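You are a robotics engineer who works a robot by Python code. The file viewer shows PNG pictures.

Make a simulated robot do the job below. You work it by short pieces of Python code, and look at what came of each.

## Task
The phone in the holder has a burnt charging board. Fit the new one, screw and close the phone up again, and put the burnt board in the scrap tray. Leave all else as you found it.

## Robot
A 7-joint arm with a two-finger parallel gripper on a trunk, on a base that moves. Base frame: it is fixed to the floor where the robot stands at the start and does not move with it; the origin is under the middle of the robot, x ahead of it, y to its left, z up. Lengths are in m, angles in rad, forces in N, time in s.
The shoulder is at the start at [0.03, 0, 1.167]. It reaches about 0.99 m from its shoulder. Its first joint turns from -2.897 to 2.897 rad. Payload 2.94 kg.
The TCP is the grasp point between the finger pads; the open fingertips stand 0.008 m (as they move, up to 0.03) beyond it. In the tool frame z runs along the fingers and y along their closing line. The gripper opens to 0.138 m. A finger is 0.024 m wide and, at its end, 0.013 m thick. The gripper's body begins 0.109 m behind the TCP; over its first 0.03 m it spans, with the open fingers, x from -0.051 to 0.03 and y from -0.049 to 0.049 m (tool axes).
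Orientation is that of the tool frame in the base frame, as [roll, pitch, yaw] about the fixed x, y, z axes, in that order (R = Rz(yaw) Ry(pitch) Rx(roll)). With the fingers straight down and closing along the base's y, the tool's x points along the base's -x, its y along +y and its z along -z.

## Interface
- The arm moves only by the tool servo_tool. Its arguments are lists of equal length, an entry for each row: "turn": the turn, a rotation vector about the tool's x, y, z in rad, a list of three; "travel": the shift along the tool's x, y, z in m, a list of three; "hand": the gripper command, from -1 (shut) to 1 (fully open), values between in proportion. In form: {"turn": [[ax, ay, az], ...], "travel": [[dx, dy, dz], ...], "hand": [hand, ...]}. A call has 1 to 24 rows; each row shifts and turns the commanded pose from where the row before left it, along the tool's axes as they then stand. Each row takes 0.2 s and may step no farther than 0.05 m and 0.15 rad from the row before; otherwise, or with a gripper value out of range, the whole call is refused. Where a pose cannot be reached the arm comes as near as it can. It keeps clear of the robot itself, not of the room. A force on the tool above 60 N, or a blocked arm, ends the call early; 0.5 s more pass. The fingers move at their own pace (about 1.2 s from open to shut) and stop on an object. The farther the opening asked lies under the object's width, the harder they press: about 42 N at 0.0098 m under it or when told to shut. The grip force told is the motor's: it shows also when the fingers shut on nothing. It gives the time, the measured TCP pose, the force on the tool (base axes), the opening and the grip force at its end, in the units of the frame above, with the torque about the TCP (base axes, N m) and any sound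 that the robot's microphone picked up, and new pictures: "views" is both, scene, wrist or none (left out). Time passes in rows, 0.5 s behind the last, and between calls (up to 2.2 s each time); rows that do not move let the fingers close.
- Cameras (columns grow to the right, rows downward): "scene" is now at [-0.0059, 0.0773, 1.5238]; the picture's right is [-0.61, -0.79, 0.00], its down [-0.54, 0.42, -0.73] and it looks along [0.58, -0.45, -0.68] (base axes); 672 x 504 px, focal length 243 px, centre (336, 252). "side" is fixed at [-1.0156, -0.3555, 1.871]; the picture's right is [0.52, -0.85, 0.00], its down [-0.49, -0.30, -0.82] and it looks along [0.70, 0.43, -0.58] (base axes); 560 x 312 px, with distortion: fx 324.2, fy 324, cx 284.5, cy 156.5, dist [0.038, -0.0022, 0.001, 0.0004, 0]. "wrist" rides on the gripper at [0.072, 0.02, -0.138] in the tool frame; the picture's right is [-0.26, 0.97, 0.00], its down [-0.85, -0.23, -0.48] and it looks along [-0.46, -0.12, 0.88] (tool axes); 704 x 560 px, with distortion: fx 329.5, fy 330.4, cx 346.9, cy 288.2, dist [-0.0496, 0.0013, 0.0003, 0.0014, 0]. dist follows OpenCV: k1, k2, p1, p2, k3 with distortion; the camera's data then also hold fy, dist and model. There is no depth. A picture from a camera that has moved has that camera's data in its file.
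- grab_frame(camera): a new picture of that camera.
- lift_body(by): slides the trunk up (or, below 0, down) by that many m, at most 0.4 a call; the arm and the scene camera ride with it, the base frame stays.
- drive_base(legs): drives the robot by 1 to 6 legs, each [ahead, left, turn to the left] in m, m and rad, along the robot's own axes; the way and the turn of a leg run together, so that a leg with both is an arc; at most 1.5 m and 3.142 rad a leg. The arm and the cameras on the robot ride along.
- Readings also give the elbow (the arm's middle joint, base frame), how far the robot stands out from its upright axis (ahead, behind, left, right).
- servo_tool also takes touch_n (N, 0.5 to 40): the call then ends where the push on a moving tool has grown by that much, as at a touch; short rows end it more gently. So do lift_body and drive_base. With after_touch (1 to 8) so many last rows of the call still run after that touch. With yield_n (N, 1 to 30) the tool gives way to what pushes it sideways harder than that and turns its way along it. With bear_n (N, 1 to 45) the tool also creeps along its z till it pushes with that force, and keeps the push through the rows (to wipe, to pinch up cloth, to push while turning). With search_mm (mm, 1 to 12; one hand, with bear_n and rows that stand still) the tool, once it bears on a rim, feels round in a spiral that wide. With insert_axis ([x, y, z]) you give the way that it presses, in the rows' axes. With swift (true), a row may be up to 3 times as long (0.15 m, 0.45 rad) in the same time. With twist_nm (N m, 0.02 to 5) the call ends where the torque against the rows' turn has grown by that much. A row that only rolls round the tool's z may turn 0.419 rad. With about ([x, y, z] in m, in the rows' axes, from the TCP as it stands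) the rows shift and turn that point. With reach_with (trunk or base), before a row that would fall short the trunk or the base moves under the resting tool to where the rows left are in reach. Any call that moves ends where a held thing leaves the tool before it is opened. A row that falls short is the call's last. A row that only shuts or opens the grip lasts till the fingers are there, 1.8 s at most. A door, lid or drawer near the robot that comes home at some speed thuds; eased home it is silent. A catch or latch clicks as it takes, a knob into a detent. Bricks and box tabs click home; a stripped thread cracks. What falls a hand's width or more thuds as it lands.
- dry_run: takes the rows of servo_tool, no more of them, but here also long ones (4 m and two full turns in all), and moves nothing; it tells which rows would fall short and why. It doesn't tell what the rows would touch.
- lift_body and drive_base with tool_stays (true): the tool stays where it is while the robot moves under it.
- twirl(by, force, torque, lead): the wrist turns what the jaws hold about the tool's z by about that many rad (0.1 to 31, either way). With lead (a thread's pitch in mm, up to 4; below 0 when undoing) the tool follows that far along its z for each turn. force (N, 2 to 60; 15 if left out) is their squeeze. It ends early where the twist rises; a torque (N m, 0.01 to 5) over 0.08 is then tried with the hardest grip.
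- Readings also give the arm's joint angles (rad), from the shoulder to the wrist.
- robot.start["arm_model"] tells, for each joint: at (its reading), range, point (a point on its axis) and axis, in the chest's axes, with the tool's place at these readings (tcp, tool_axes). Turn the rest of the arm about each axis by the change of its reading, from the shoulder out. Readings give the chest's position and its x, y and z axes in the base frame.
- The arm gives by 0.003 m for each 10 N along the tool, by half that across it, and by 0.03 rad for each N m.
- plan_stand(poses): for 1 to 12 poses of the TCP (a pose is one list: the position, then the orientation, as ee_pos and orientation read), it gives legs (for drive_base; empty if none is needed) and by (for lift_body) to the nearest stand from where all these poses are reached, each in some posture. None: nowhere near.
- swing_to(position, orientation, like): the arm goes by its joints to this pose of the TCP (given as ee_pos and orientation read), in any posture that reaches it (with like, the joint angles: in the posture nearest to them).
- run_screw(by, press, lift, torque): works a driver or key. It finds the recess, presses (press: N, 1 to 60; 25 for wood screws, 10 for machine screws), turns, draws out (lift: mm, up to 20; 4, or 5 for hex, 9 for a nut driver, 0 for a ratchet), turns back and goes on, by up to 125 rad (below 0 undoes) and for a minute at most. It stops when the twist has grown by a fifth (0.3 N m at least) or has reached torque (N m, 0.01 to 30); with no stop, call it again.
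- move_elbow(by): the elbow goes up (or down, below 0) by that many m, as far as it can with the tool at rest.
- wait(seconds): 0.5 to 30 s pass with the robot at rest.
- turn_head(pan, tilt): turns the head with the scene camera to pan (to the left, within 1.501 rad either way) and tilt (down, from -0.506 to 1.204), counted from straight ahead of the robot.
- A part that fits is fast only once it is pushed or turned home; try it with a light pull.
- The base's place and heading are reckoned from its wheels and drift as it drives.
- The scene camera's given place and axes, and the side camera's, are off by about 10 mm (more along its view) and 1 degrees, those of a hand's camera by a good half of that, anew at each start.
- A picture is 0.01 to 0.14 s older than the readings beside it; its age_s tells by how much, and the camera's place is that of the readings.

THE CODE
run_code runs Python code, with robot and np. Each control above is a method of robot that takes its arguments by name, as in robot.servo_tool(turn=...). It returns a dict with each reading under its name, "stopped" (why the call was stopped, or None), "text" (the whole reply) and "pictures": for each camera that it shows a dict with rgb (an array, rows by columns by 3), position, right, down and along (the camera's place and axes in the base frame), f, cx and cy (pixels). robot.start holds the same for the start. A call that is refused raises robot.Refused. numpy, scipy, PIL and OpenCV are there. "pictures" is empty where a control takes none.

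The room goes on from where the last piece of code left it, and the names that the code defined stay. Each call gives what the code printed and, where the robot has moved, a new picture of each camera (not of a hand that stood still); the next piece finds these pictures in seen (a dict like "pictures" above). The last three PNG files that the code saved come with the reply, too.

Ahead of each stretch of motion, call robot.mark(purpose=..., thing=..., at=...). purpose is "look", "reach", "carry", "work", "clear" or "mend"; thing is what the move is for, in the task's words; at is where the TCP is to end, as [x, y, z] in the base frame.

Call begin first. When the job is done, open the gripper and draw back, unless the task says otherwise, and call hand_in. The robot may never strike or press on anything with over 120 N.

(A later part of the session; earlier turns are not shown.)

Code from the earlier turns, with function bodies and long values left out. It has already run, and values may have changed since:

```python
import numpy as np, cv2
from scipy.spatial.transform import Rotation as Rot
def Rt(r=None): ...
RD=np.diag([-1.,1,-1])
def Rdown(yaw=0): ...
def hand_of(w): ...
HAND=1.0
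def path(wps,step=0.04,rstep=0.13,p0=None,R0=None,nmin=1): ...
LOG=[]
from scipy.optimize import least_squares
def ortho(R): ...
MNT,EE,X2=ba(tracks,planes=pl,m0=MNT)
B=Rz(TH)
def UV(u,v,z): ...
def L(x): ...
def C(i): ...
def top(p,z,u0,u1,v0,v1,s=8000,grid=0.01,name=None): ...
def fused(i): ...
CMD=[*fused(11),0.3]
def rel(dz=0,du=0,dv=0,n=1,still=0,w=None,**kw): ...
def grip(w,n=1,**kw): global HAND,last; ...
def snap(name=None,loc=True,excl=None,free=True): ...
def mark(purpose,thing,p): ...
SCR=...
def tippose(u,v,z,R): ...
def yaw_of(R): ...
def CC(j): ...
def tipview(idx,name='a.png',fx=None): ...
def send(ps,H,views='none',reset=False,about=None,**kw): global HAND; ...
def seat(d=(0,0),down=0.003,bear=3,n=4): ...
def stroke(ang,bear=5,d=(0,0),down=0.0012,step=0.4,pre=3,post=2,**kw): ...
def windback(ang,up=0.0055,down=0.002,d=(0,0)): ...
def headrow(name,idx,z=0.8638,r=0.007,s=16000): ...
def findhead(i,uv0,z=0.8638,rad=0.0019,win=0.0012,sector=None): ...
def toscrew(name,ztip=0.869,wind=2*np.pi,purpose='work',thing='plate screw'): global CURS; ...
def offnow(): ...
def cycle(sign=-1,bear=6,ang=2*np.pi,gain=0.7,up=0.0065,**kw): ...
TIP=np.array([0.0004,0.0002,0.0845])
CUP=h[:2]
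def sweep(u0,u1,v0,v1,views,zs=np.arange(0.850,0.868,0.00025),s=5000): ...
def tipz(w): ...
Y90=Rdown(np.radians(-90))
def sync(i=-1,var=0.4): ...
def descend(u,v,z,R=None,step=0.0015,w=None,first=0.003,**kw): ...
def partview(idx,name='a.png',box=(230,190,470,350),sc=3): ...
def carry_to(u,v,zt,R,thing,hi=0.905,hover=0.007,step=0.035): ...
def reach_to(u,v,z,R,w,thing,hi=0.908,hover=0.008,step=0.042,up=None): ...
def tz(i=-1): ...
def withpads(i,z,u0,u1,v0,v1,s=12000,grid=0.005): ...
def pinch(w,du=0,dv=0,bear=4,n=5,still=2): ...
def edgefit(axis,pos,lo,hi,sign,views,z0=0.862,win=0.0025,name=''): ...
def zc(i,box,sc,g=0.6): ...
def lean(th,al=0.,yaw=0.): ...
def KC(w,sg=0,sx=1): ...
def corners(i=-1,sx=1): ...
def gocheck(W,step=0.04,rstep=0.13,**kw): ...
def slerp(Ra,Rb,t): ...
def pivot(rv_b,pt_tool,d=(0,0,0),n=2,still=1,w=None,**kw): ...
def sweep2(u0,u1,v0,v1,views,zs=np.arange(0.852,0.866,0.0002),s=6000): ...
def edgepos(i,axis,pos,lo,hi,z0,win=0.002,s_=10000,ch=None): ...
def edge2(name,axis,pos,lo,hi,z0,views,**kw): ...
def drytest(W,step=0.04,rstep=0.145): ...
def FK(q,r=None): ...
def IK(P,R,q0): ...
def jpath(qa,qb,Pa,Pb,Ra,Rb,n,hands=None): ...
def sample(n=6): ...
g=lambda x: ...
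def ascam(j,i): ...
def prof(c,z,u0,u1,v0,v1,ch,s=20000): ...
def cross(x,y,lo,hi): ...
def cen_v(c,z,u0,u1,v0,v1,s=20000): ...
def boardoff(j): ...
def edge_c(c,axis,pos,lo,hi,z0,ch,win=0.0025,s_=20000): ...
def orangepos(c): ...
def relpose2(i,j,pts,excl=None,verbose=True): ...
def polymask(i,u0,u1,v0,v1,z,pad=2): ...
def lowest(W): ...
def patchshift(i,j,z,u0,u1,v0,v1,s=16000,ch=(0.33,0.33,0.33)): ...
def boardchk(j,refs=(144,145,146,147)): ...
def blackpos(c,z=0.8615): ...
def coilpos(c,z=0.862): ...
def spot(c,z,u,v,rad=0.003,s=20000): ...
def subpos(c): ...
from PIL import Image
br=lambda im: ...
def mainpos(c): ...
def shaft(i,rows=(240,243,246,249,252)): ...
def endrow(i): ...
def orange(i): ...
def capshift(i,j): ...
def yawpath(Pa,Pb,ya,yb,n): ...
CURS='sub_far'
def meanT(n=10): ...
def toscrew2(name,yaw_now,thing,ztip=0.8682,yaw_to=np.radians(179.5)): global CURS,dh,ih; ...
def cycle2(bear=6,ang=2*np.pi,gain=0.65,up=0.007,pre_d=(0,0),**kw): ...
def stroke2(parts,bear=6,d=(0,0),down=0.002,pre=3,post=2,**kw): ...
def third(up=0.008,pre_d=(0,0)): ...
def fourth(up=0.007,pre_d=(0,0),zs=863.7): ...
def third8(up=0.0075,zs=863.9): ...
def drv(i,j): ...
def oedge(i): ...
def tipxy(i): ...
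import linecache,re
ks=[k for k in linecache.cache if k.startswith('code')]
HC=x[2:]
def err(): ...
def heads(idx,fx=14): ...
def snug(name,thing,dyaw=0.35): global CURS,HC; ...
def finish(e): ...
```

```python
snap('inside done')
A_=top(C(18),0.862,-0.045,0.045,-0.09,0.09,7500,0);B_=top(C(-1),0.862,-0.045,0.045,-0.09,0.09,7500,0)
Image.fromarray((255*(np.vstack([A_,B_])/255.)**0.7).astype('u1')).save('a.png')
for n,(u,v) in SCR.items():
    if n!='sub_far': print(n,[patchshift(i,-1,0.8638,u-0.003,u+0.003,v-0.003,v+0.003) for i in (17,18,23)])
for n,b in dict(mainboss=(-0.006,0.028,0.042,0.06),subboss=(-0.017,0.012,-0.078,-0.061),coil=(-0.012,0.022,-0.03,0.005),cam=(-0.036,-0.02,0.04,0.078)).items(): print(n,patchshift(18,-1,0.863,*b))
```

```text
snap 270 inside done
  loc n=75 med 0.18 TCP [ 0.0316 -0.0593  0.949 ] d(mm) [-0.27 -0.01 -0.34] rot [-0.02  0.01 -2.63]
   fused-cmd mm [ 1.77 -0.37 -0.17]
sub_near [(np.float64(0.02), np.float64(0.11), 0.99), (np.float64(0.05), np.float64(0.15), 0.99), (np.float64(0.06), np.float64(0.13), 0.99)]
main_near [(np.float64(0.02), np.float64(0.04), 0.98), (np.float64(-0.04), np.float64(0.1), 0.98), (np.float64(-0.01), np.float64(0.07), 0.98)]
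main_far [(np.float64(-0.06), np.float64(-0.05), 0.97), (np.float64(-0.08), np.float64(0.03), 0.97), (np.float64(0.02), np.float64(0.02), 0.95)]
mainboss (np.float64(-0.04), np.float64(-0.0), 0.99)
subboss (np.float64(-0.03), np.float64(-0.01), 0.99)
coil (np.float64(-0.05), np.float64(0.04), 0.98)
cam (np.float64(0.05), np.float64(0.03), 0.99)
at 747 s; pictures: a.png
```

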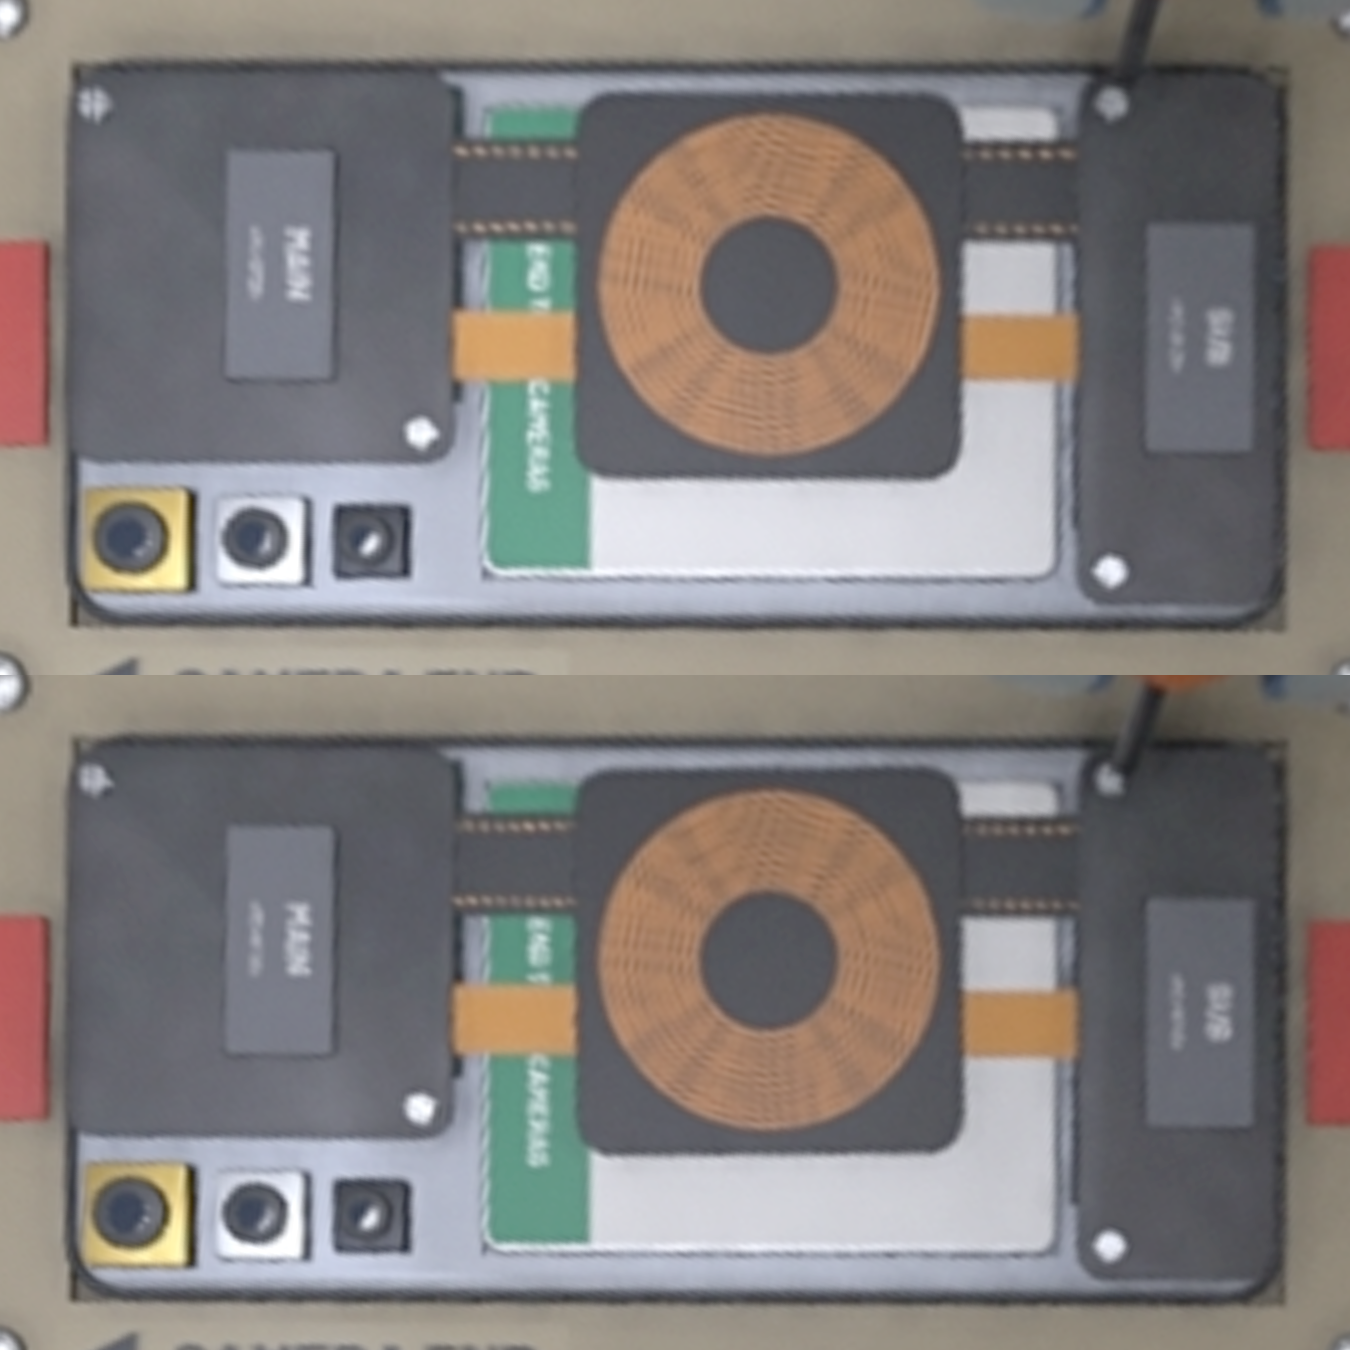

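```python
print(CUP)
Pf,Rf=fused(-1);CMD[0]=Pf.copy();CMD[1]=ortho(Rf+Rt());CMD[2]=0.4
Rz0=Rdown(0.0);c0=L(CMD[0]);R0=CMD[1]
mark('carry','screwdriver',tippose(0.1227,-0.3544,0.8431,Rz0))
W=[(UV(c0[0],c0[1],c0[2]+0.008),R0),(tippose(0.045,-0.10,0.884,Rz0),Rz0),(tippose(0.118,-0.34,0.892,Rz0),Rz0),(tippose(0.1227,-0.3544,0.886,Rz0),Rz0)]
r=gocheck(W,0.04,still=1)
snap('over cup');t=tipxy(-1);print(t)
def hole(i):
    r_=0.004;s_=20000;im=top(C(i),0.878,0.1227-r_,0.1227+r_,-0.3544-r_,-0.3544+r_,s_,0).astype('f4').mean(2);w=np.clip(0.5*(np.median(im)+im.min())-im,0,None);ys,xs=np.indices(im.shape)
    return np.array([0.1227+r_-((w*ys).sum()/w.sum()+.5)/s_,-0.3544+r_-((w*xs).sum()/w.sum()+.5)/s_])
for i in (16,67,192,-1): print(i,hole(i).round(5))
tipview([16,67,-1],'b.png')
```

```text
[ 0.1226 -0.3543]
t 749.6 stop: None | uvz [ 0.1211 -0.3542  0.9685] rot [ 0.26  0.06 -0.5 ] F [-0.2  0.3 -0.6] T [0.02 0.01 0.01] w 0.0161 ff 41.9
   meas-cmd mm [-1.86  0.48 -2.3 ]
snap 271 over cup
  loc n=26 med 0.13 TCP [ 0.1213 -0.3545  0.9686] d(mm) [ 0.23 -0.33  0.08] rot [ 0.19  0.1  -0.47]
   fused-cmd mm [-0.84 -0.05 -1.25]
[ 0.1209 -0.354   0.8838]
16 [ 0.1232 -0.3545]
67 [ 0.1227 -0.3542]
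192 [ 0.1231 -0.3543]
-1 [ 0.1225 -0.3536]
at 750 s; pictures: scene, wrist, side, b.png
```

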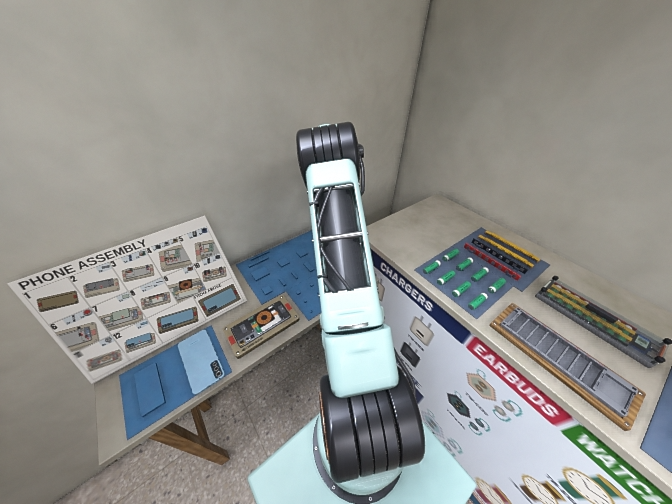

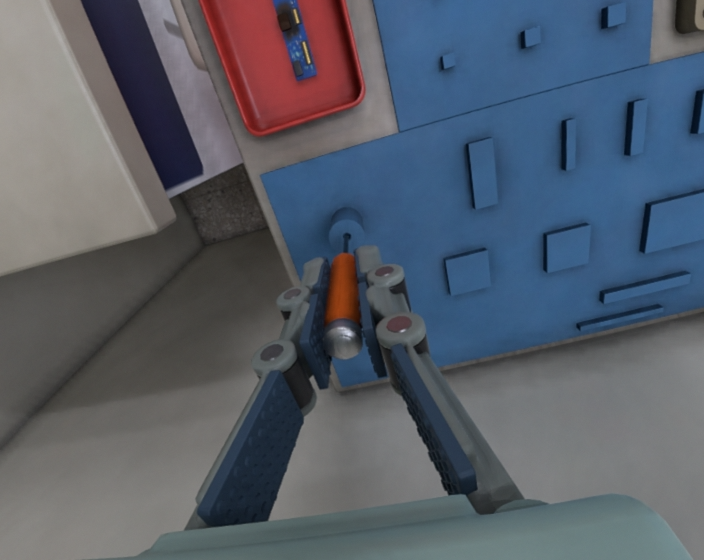

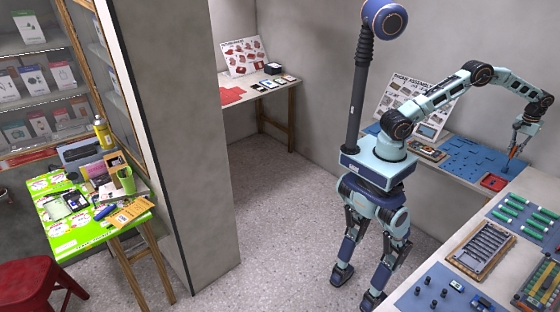

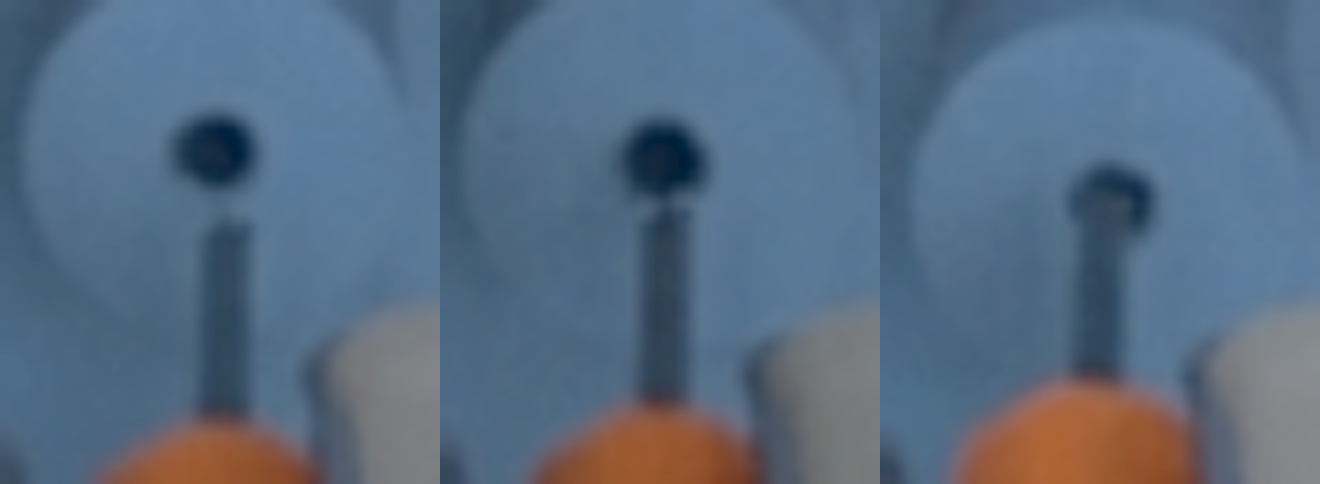

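```python
r=rel(dz=-0.003,du=0.0016,dv=0.0,n=2,still=1,touch_n=4)
snap('cup aim');t=tipxy(-1);print(t)
if not r['stopped'] and abs(t[0]-0.1229)<0.0008 and abs(t[1]+0.3541)<0.0008:
    r=rel(dz=-(t[2]-0.8431)-0.0005,du=(0.1229-t[0])*0.5,dv=(-0.3541-t[1])*0.5,n=8,touch_n=5)
    snap('in cup');print(tipxy(-1))
Image.fromarray(np.hstack([zc(i,(310,210,390,380),4) for i in (15,68,-2,-1)])).save('a.png')
```

```text
t 750.5 stop: None | uvz [ 0.1238 -0.3539  0.9667] rot [ 0.15  0.06 -0.5 ] F [-0.6  0.1 -0.7] T [-0.03 -0.01  0.  ] w 0.0161 ff 41.2
   meas-cmd mm [ 0.09  0.49 -0.12]
snap 272 cup aim
  loc n=26 med 0.13 TCP [ 0.1231 -0.354   0.9664] d(mm) [-0.74 -0.01 -0.33] rot [ 0.09  0.12 -0.41]
   fused-cmd mm [-0.68  0.33 -0.41]
[ 0.1227 -0.3536  0.8816]
t 752.4 stop: None | uvz [ 0.1245 -0.3538  0.9281] rot [ 0.15  0.06 -0.5 ] F [-1.1  0.6  2.1] T [ 0.02  0.03 -0.01] w 0.0161 ff 41.7
snap 273 in cup
  loc n=23 med 0.11 TCP [ 0.1241 -0.354   0.9284] d(mm) [-0.45 -0.13  0.26] rot [ 0.13  0.08 -0.41]
   fused-cmd mm [0.2  0.58 0.55]
[ 0.1237 -0.3535  0.8436]
at 752 s; pictures: scene, wrist, side, a.png
```

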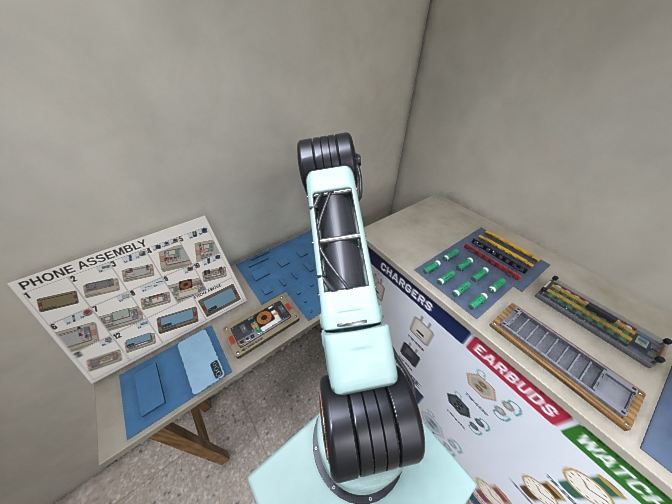

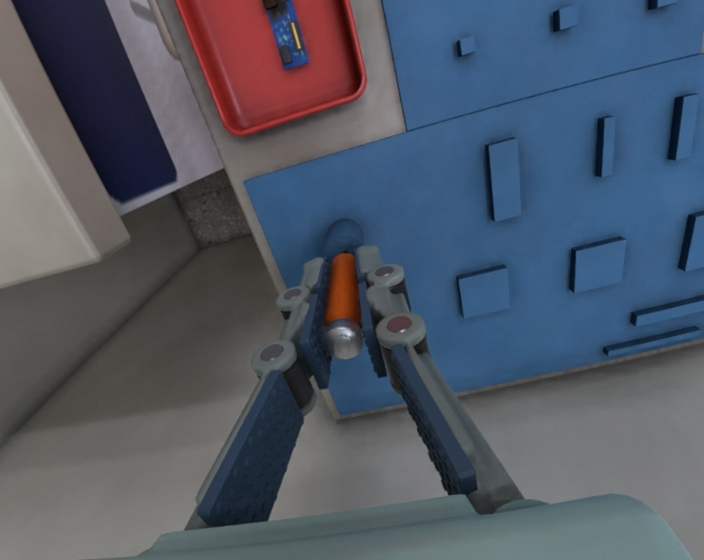

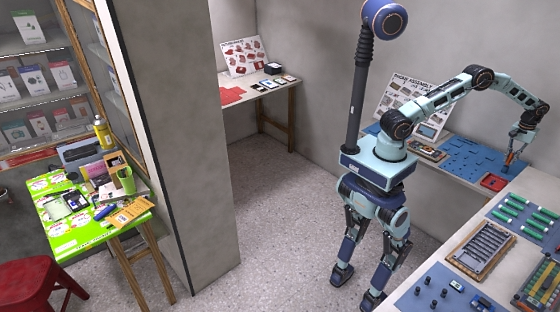

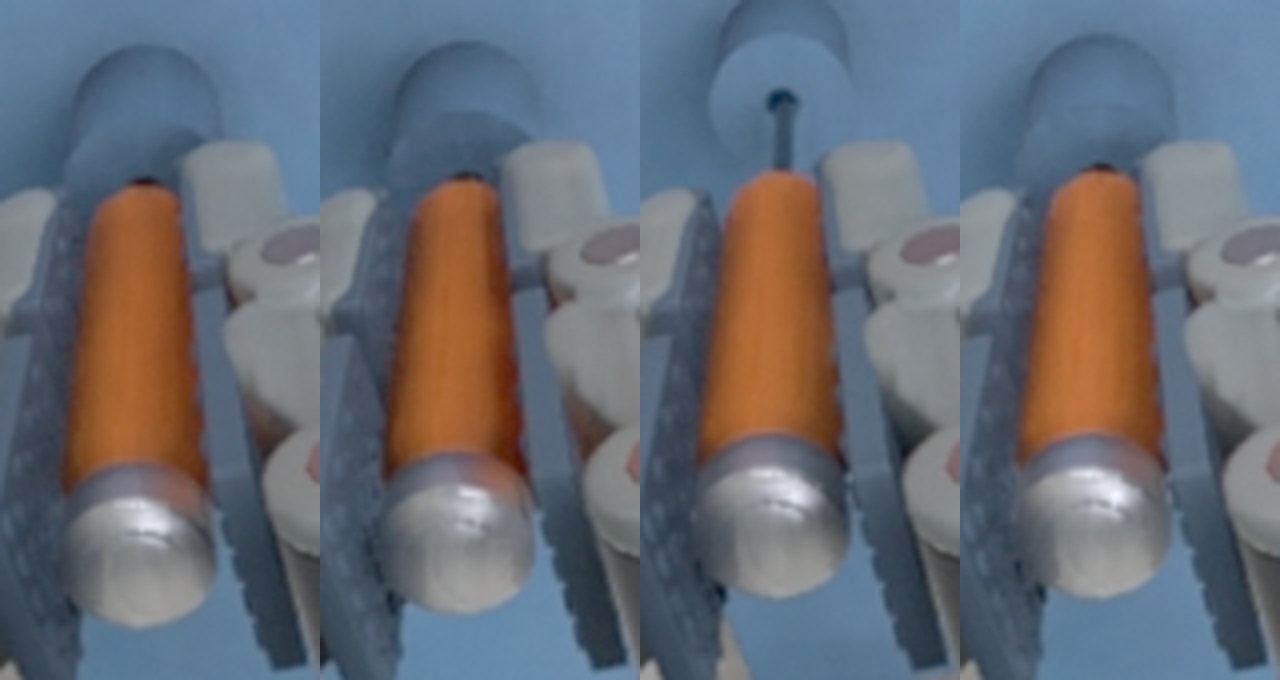

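```python
mark('clear','screwdriver',UV(0.1235,-0.354,1.005))
r=grip(0.04,1)
snap('driver released 2')
Image.fromarray(np.vstack([np.hstack([LOG[4]['rgb'],LOG[5]['rgb']]),np.hstack([LOG[8]['rgb'],LOG[9]['rgb']])])).save('a.png')
for i in range(3,10):
    P,R=fused(i);print(i,LOG[i]['name'],L(P).round(5),round(LOG[i]['w'],4), np.degrees(Rot.from_matrix(B.T@R@RD.T).as_euler('xyz')).round(2),i in EE)
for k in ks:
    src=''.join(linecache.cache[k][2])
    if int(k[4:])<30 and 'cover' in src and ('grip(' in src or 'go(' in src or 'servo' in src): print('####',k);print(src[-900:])
```

```text
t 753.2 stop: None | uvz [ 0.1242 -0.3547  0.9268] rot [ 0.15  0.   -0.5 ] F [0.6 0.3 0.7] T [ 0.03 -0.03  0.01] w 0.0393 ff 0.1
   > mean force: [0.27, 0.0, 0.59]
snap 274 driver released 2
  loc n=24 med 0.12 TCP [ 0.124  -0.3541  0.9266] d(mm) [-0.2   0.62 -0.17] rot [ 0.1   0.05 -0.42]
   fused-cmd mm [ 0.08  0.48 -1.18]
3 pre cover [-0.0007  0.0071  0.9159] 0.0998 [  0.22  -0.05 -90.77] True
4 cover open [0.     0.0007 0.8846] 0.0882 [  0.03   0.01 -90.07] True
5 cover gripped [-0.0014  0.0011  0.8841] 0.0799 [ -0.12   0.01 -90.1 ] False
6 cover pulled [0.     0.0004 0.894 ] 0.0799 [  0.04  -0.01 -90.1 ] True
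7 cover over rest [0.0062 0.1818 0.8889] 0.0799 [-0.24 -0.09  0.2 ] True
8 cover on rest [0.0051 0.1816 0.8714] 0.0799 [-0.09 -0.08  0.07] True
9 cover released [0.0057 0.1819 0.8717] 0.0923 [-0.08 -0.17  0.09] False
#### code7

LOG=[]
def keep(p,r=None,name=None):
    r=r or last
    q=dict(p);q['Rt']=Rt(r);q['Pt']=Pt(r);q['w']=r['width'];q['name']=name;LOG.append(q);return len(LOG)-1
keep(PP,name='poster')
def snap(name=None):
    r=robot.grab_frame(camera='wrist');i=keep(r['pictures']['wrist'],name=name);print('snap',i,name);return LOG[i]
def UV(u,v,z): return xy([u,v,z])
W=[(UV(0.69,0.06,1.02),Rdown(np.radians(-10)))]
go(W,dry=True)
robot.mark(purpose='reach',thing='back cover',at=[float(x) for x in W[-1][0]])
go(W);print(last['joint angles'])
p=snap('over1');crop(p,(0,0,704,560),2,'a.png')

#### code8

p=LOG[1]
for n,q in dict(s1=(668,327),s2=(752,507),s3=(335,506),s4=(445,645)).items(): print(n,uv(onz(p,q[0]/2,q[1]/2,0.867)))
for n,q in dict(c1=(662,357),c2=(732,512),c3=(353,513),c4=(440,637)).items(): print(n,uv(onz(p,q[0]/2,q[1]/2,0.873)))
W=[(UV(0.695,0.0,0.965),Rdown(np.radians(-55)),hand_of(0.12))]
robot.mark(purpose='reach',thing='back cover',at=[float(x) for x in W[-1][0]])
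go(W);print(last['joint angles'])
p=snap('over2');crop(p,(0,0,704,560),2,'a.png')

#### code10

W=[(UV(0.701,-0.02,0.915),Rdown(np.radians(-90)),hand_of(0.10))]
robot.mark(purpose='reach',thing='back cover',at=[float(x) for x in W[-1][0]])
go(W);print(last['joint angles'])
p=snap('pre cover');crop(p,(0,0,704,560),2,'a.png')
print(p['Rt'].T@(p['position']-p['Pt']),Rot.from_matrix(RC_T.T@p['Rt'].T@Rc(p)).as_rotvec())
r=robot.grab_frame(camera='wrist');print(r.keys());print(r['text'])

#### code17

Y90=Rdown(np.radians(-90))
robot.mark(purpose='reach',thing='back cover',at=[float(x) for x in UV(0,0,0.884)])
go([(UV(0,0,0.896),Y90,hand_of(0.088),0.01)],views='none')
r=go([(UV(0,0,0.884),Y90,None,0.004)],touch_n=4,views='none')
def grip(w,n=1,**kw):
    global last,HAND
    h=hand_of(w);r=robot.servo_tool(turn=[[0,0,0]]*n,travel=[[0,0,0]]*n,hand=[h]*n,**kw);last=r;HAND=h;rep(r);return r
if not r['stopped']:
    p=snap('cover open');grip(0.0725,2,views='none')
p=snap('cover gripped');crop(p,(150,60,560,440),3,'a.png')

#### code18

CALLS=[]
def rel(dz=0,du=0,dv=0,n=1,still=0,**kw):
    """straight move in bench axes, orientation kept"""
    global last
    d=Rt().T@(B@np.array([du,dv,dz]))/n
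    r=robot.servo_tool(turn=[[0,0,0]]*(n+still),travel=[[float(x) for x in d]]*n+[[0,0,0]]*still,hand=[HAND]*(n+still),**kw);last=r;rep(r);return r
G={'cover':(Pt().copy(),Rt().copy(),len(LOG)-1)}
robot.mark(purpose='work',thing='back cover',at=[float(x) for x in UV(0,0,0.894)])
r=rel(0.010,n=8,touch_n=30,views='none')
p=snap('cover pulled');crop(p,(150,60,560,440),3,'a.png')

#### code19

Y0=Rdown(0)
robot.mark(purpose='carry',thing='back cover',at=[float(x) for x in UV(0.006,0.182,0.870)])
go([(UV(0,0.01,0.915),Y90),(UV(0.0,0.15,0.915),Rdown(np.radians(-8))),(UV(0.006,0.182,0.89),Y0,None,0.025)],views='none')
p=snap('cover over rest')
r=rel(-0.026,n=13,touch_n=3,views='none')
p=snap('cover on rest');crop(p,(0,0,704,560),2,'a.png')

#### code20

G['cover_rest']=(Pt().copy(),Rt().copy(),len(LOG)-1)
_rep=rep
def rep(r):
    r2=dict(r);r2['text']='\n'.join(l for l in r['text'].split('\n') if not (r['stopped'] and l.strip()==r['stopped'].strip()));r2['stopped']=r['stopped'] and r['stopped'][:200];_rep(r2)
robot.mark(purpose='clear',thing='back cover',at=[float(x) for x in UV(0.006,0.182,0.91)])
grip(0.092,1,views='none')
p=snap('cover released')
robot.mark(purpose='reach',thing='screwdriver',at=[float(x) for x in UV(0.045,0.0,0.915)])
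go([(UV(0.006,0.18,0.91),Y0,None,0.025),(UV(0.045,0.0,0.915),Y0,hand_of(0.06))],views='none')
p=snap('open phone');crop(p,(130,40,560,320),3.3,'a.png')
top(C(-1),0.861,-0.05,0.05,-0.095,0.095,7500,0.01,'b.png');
at 753 s; pictures: scene, wrist, side, a.png
```

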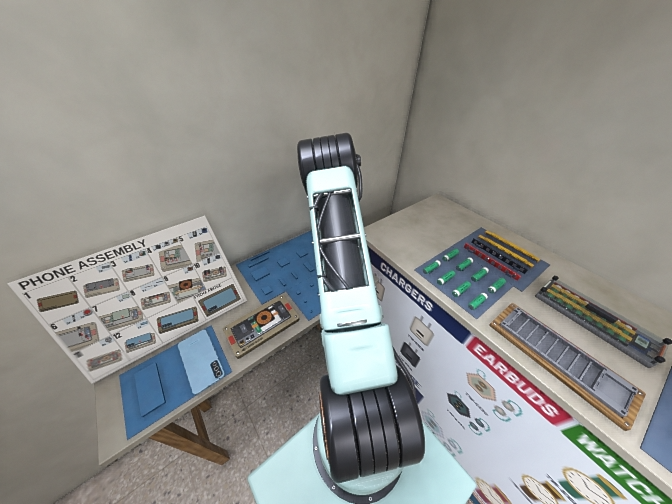

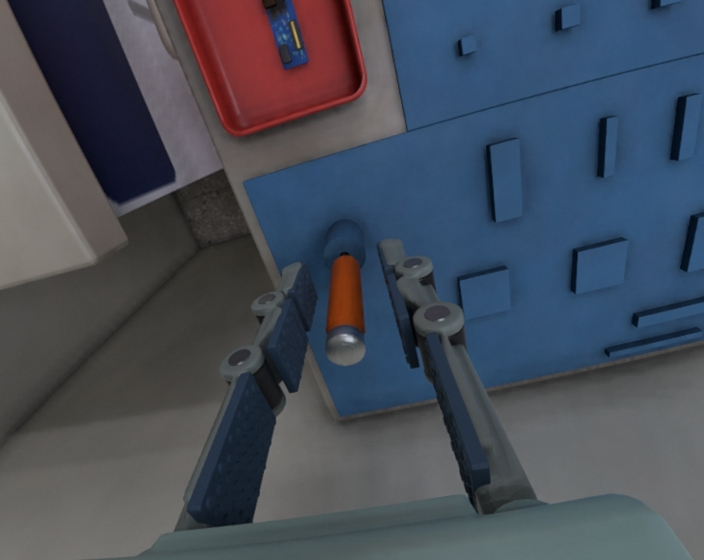

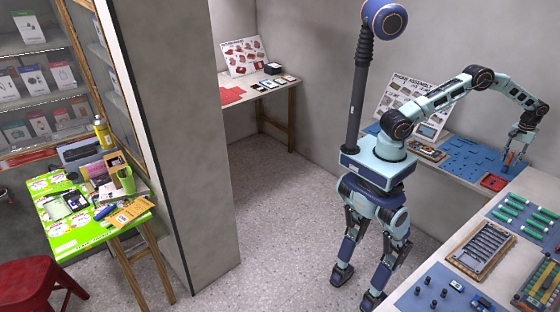

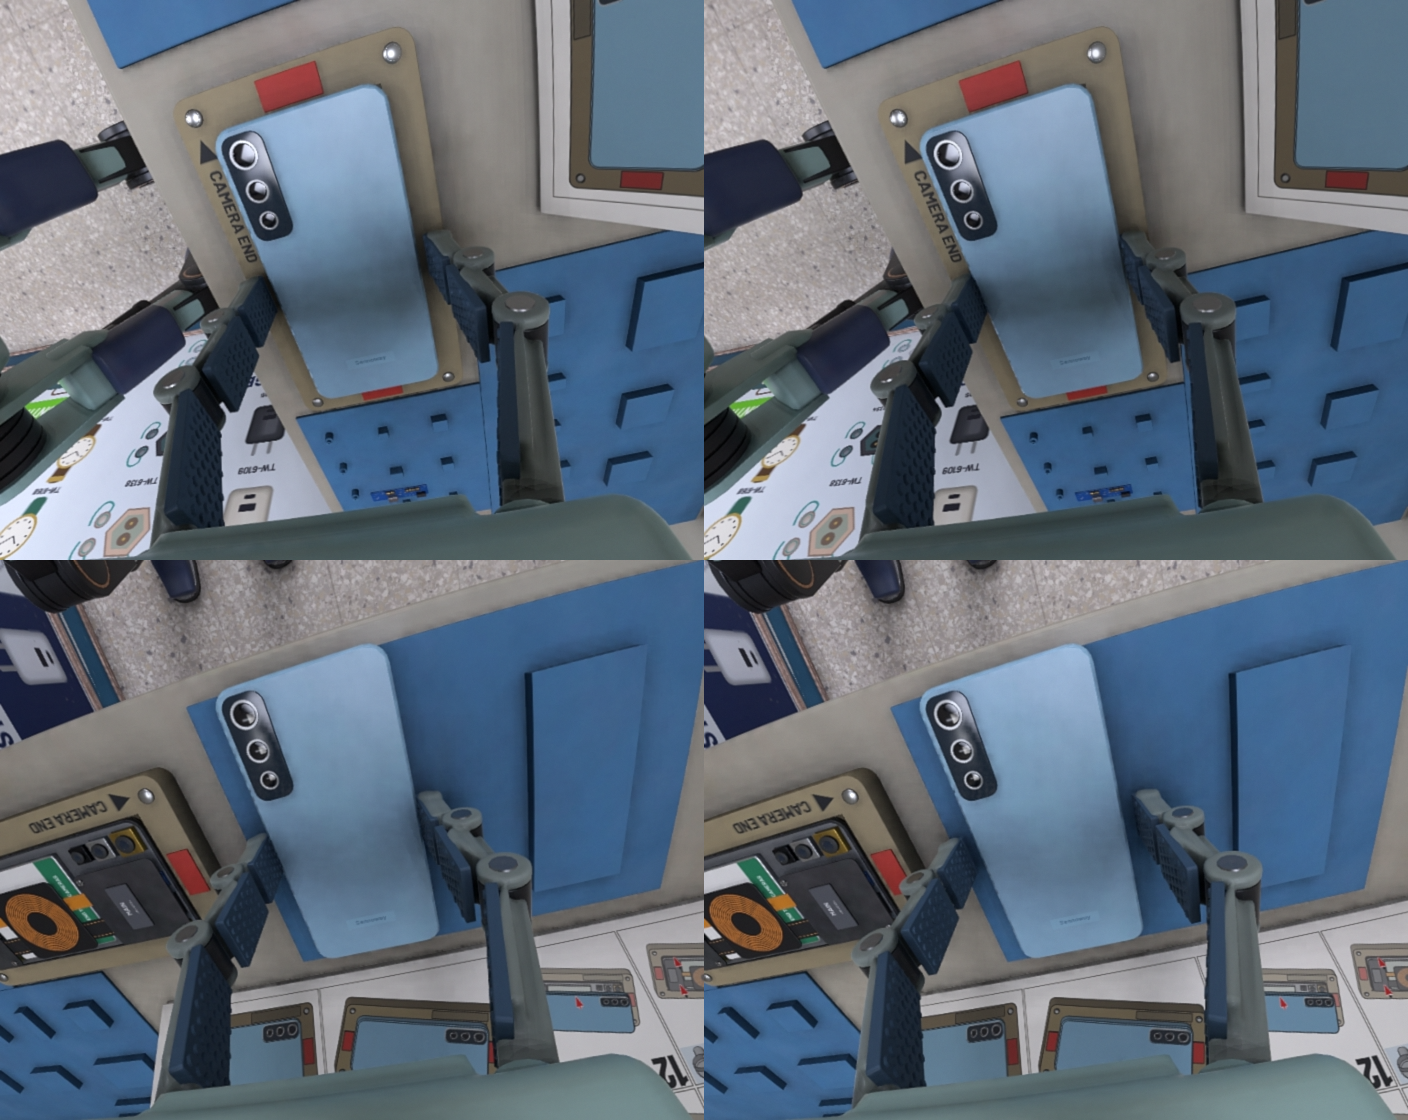

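```python
sync();c0=L(CMD[0]);R0=CMD[1];h=hand_of(0.092)
W1=[(UV(c0[0],c0[1],0.999),R0)]
W2=[(UV(0.116,-0.328,1.009),Rz0),(UV(0.015,0.10,0.925),Rz0,h),(UV(0.0055,0.172,0.905),Rz0),(UV(0.0055,0.1816,0.886),Rz0)]
print(drytest(W1+W2,0.045))
ps1,H1=path(W1,0.04,0.13,CMD[0],CMD[1]);r=send(ps1,H1)
mark('reach','back cover',UV(0.0055,0.1816,0.8724))
r=gocheck(W2,0.045)
snap('over cover')
Image.fromarray(np.hstack([LOG[9]['rgb'],LOG[-1]['rgb']])).save('a.png')
```

```text
(16, 'every row is in reach')
t 754.1 stop: None | uvz [ 0.1229 -0.3543  0.9999] rot [ 0.15  0.   -0.5 ] F [ 0.6 -0.5  0.3] T [ 0.03 -0.01 -0.01] w 0.0393 ff 0.0
   meas-cmd mm [-1.05 -0.27  0.9 ]
t 757.5 stop: None | uvz [0.0028 0.1799 0.8854] rot [-0.15  0.11  0.36] F [-0.9  0.1 -0.3] T [-0.03  0.02 -0.01] w 0.0917 ff 0.1
   meas-cmd mm [-2.69 -1.71 -0.6 ]
snap 275 over cover
  loc n=40 med 0.13 TCP [0.0029 0.1797 0.8866] d(mm) [ 0.04 -0.16  1.24] rot [-0.13  0.07  0.3 ]
   fused-cmd mm [-1.35 -1.04  0.92]
at 758 s; pictures: scene, wrist, side, a.png
```

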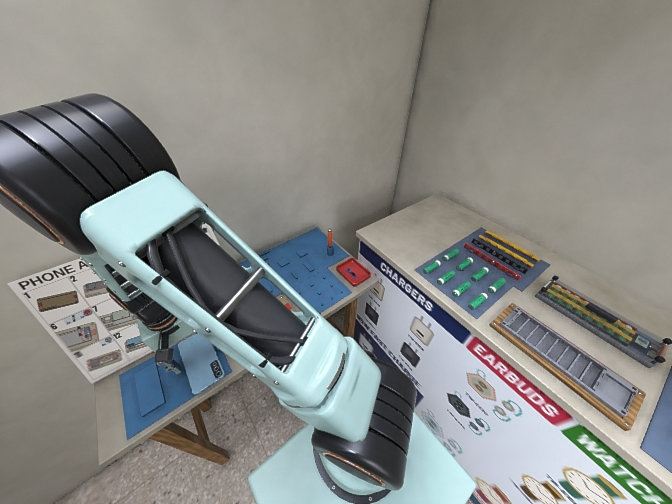

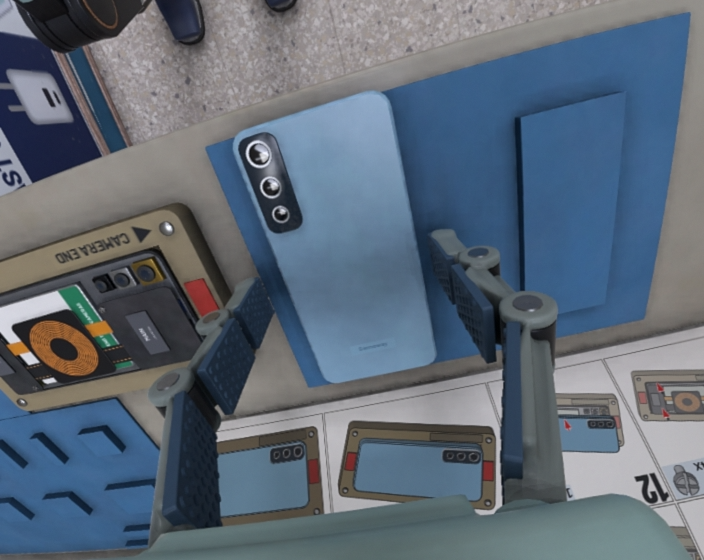

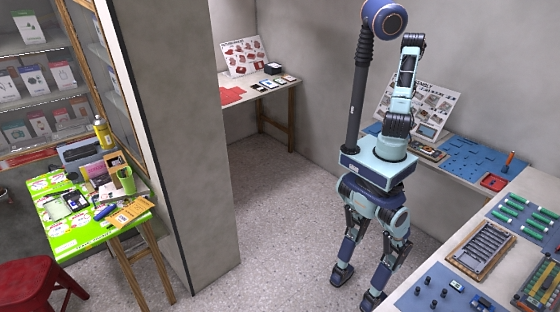

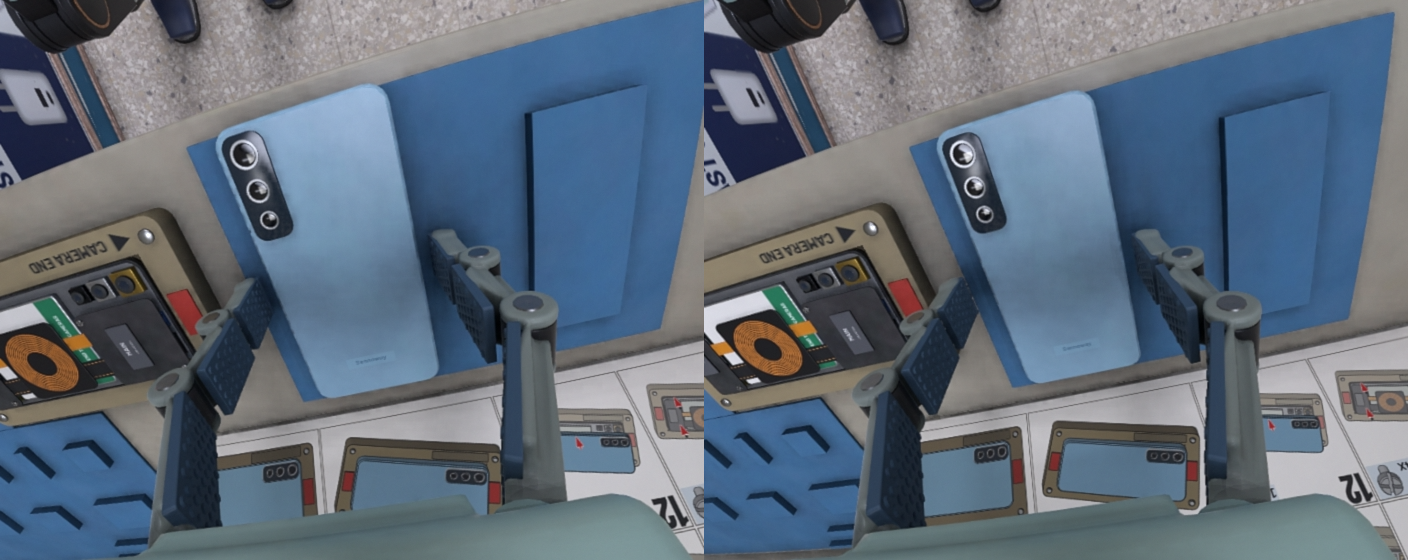

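```python
ims=[top(c,0.8655,-0.05,0.05,-0.095,0.095,5000,0.01) for c in (C(4),ascam(8,4),ascam(9,4))]
Image.fromarray(np.vstack(ims)).save('a.png')
MC=polymask(8,-0.085,0.095,0.135,0.228,0.853)
o,rv=relpose2(8,-1,[(0.0055,0.1816,0.85)],MC)
```

```text
n 167 med 0.162 drot deg [-0.066  0.169  0.197] 
 [[-2.29 -1.75 15.36]]
at 758 s; pictures: a.png
```

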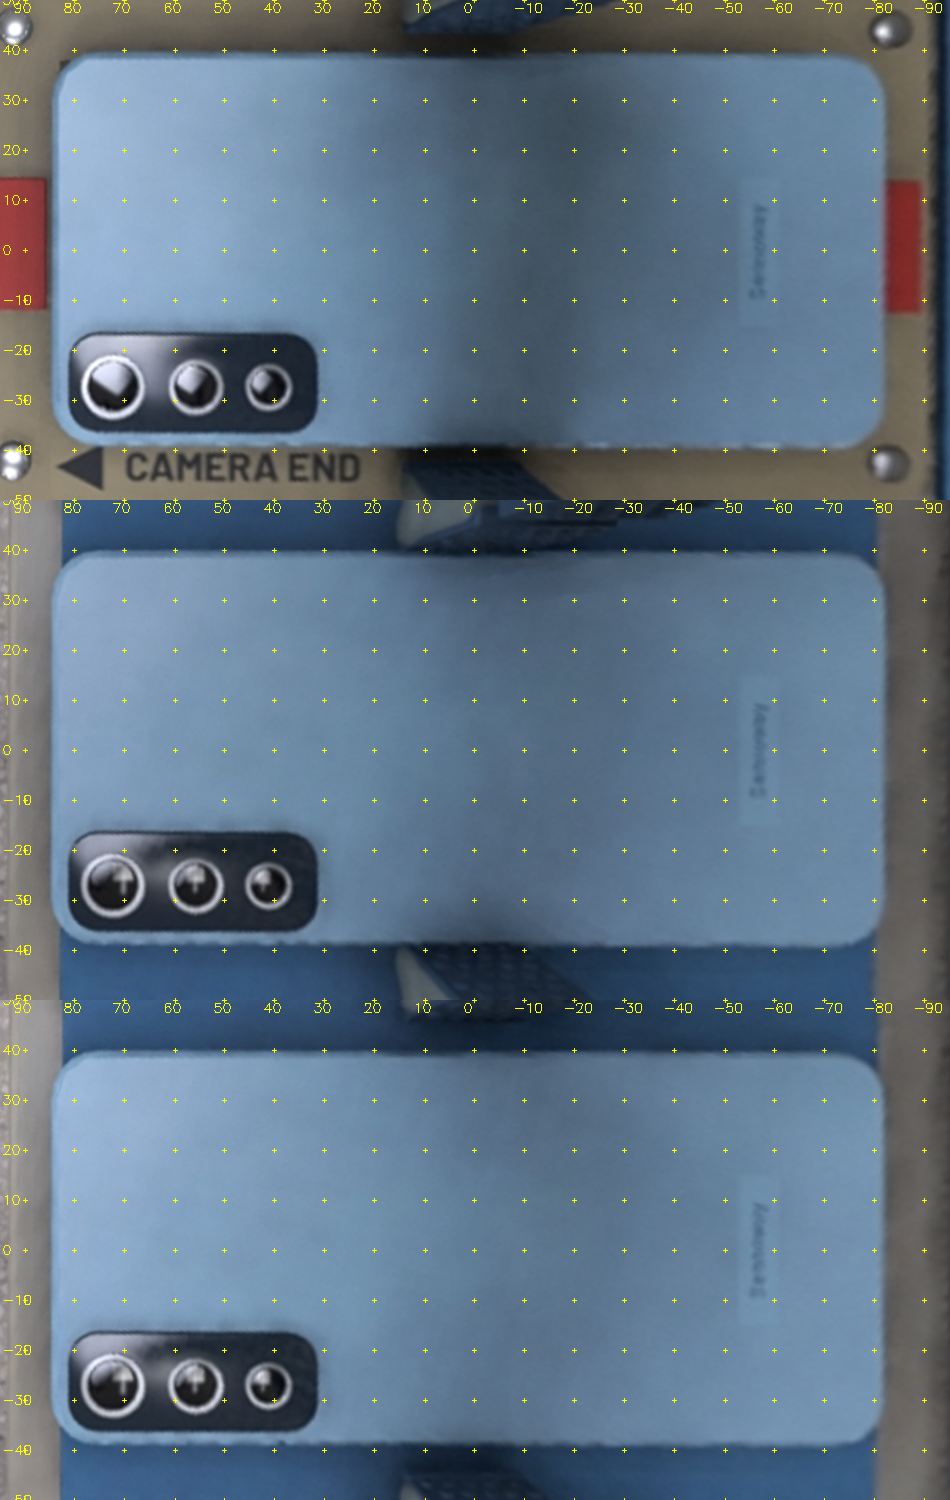

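```python
CE=[(0,0.0395,lo,lo+0.012) for lo in (0.055,0.04,0.025,-0.06,-0.07)]+[(0,-0.039,lo,lo+0.012) for lo in (0.018,-0.04,-0.055,-0.068)]+[(1,0.0843,lo,lo+0.012) for lo in (-0.028,-0.014,0.016)]+[(1,-0.0822,lo,lo+0.010) for lo in (-0.026,-0.008,0.016)]+[(0,-0.0165,lo,lo+0.012) for lo in (0.04,0.052)]+[(1,0.0312,-0.03,-0.023),(1,0.081,-0.03,-0.023)]
def cedges(c): return np.array([edge_c(c,a,p,lo,hi,0.8655,[-0.3,0.4,1],win=0.0022 if k<15 else 0.0018) for k,(a,p,lo,hi) in enumerate(CE)])
ref_cv=cedges(C(4))
def coverfit(c,verbose=True):
    m=cedges(c)-ref_cv;cam=L(c['position']);J=[]
    for (a,p,lo,hi) in CE:
        X=np.array([p,(lo+hi)/2,0.8655]) if a==0 else np.array([(lo+hi)/2,p,0.8655]);r_=X-[0,0,0.8655];n=np.zeros(3);n[a]=1;n[2]=(X[a]-cam[a])/(cam[2]-X[2])
        J.append(np.r_[n,np.cross(r_,n)])
    J=np.array(J);f=lambda x:np.r_[(J@x-m)*1000,x[3:5]*8]
    so=least_squares(f,np.zeros(6),loss='cauchy',f_scale=0.12,x_scale=1e-3);x=so.x
    if verbose: print('  cover d mm',(x[:3]*1000).round(2),'rot deg',np.degrees(x[3:]).round(2),'res',np.abs(so.fun[:-2]).round(2).max(),np.median(np.abs(so.fun[:-2])).round(2))
    return x
for j in (5,6,7,8,9): print(j,end='');coverfit(ascam(j,4))
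c0=L(CMD[0]);Rn=Rot.from_rotvec(B@np.radians([0.05,-0.15,-0.2])).as_matrix()@CMD[1]
r=descend(c0[0]+0.0018,c0[1]+0.0014,c0[2]-0.0138,R=Rn,first=0.005,step=0.0045,w=0.088,touch_n=4)
snap('at cover');x=coverfit(ascam(-1,4));o,rv=relpose2(8,-1,[(0.0055,0.1816,0.85)],MC)
```

```text
5  cover d mm [0.28 0.04 0.1 ] rot deg [ 0.03 -0.07  0.01] res 0.05 0.01
6  cover d mm [0.3  0.04 0.23] rot deg [ 0.09 -0.09 -0.01] res 0.08 0.02
7  cover d mm [0.37 0.05 0.03] rot deg [0.03 0.03 0.03] res 0.11 0.02
8  cover d mm [0.38 0.05 0.01] rot deg [ 0.01 -0.14  0.06] res 0.18 0.02
9  cover d mm [ 0.37  0.05 -0.16] rot deg [ 0.1  -0.25  0.1 ] res 0.25 0.04
t 758.5 stop: None | uvz [0.0038 0.1823 0.8702] rot [-0.15  0.11  0.36] F [-0.4 -0.4 -0.4] T [0.02 0.04 0.  ] w 0.0876 ff 0.0
   meas-cmd mm [-2.25  0.09 -1.71]
snap 276 at cover
  loc n=42 med 0.16 TCP [0.004  0.1817 0.8716] d(mm) [ 0.27 -0.6   1.36] rot [-0.13  0.11  0.31]
   fused-cmd mm [-1.21 -0.54  0.24]
  cover d mm [ 0.34 -0.97 -0.3 ] rot deg [ 0.02 -0.43 -0.14] res 0.23 0.03
n 167 med 0.047 drot deg [-0.033  0.196  0.236] 
 [[-1.13  0.06  0.17]]
at 759 s; pictures: scene, wrist, side
```

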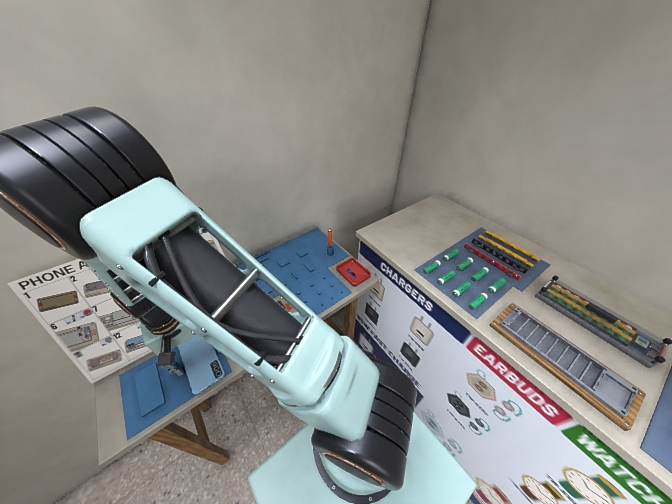

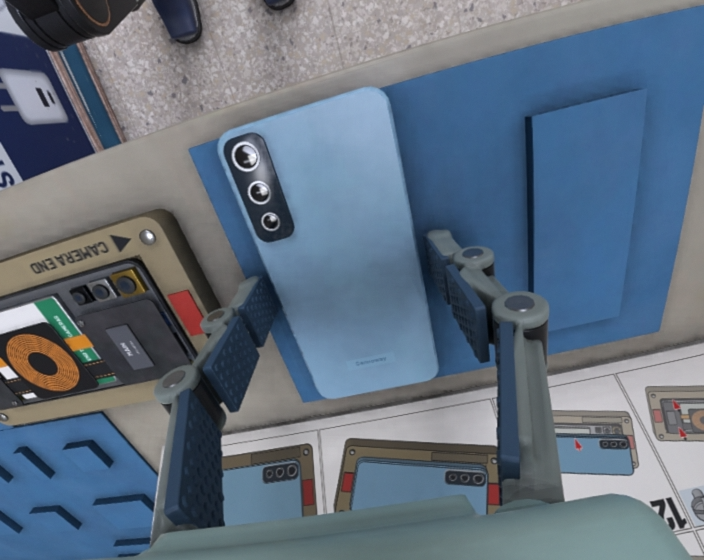

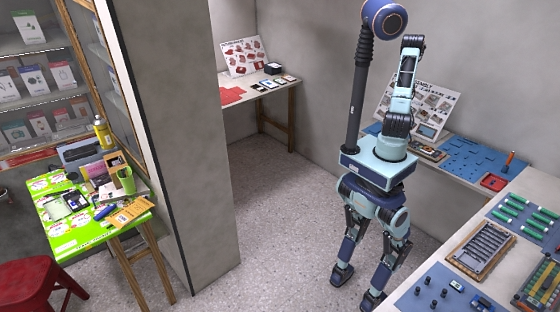

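```python
r=grip(0.0725,1)
snap('cover regripped');x=coverfit(ascam(-1,4))
if abs(r['width']-0.0799)<0.001:
    mark('carry','back cover',UV(0,0.0015,0.8845))
    c0=L(CMD[0]);R0=CMD[1]
    W=[(UV(c0[0],c0[1],c0[2]+0.005),R0),(UV(0.003,0.175,0.905),R0),(UV(0.0,0.155,0.912),Rdown(np.radians(-8))),(UV(0,0.012,0.910),Rdown(np.radians(-86))),(UV(-0.0003,0.0016,0.8975),Y90)]
    r=gocheck(W,0.03,0.135)
    snap('cover over phone');xh=coverfit(ascam(-1,4))
    MC2=polymask(4,-0.046,0.046,-0.09,0.092,0.866)|polymask(4,-0.12,0.12,0.12,0.3,0.852)|polymask(4,-0.05,0.05,-0.36,-0.15,0.85)
    PC=[(0,0.08,0.86),(0,-0.08,0.86),(0.04,0,0.86),(-0.04,0,0.86)]
    o,rv=relpose2(4,-1,PC,MC2)
```

```text
t 759.3 stop: None | uvz [0.0038 0.1823 0.8705] rot [-0.15  0.11  0.36] F [-0.9  0.1  0.6] T [-0.02 -0.03 -0.04] w 0.0801 ff 26.0
   > mean force: [-0.07, -0.42, 0.37]
snap 277 cover regripped
  loc n=42 med 0.14 TCP [0.0041 0.1818 0.8714] d(mm) [ 0.34 -0.5   0.85] rot [-0.15  0.11  0.3 ]
   fused-cmd mm [-1.14 -0.44  0.03]
  cover d mm [ 0.37 -0.9  -0.05] rot deg [ 0.04 -0.38 -0.12] res 0.21 0.03
t 763.3 stop: None | uvz [-0.0021  0.0001  0.8974] rot [ -0.15   0.29 -90.  ] F [-0.1 -0.3 -0.3] T [-0.01  0.04  0.01] w 0.0801 ff 26.3
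   meas-cmd mm [-1.82 -1.51 -0.1 ]
snap 278 cover over phone
  loc n=24 med 0.18 TCP [-0.0023  0.0004  0.8974] d(mm) [-0.14  0.36 -0.02] rot [ -0.04   0.14 -90.03]
   fused-cmd mm [-1.31 -0.61 -0.09]
  cover d mm [ 0.31 -0.91  0.07] rot deg [ 0.14 -0.1  -0.22] res 0.16 0.03
n 34 med 0.148 drot deg [ 0.107 -0.053  0.06 ] 
 [[-2.5  -0.29 12.61]
 [-2.33 -0.29 12.31]
 [-2.42 -0.24 12.5 ]
 [-2.42 -0.33 12.42]]
at 763 s; pictures: scene, wrist, side
```

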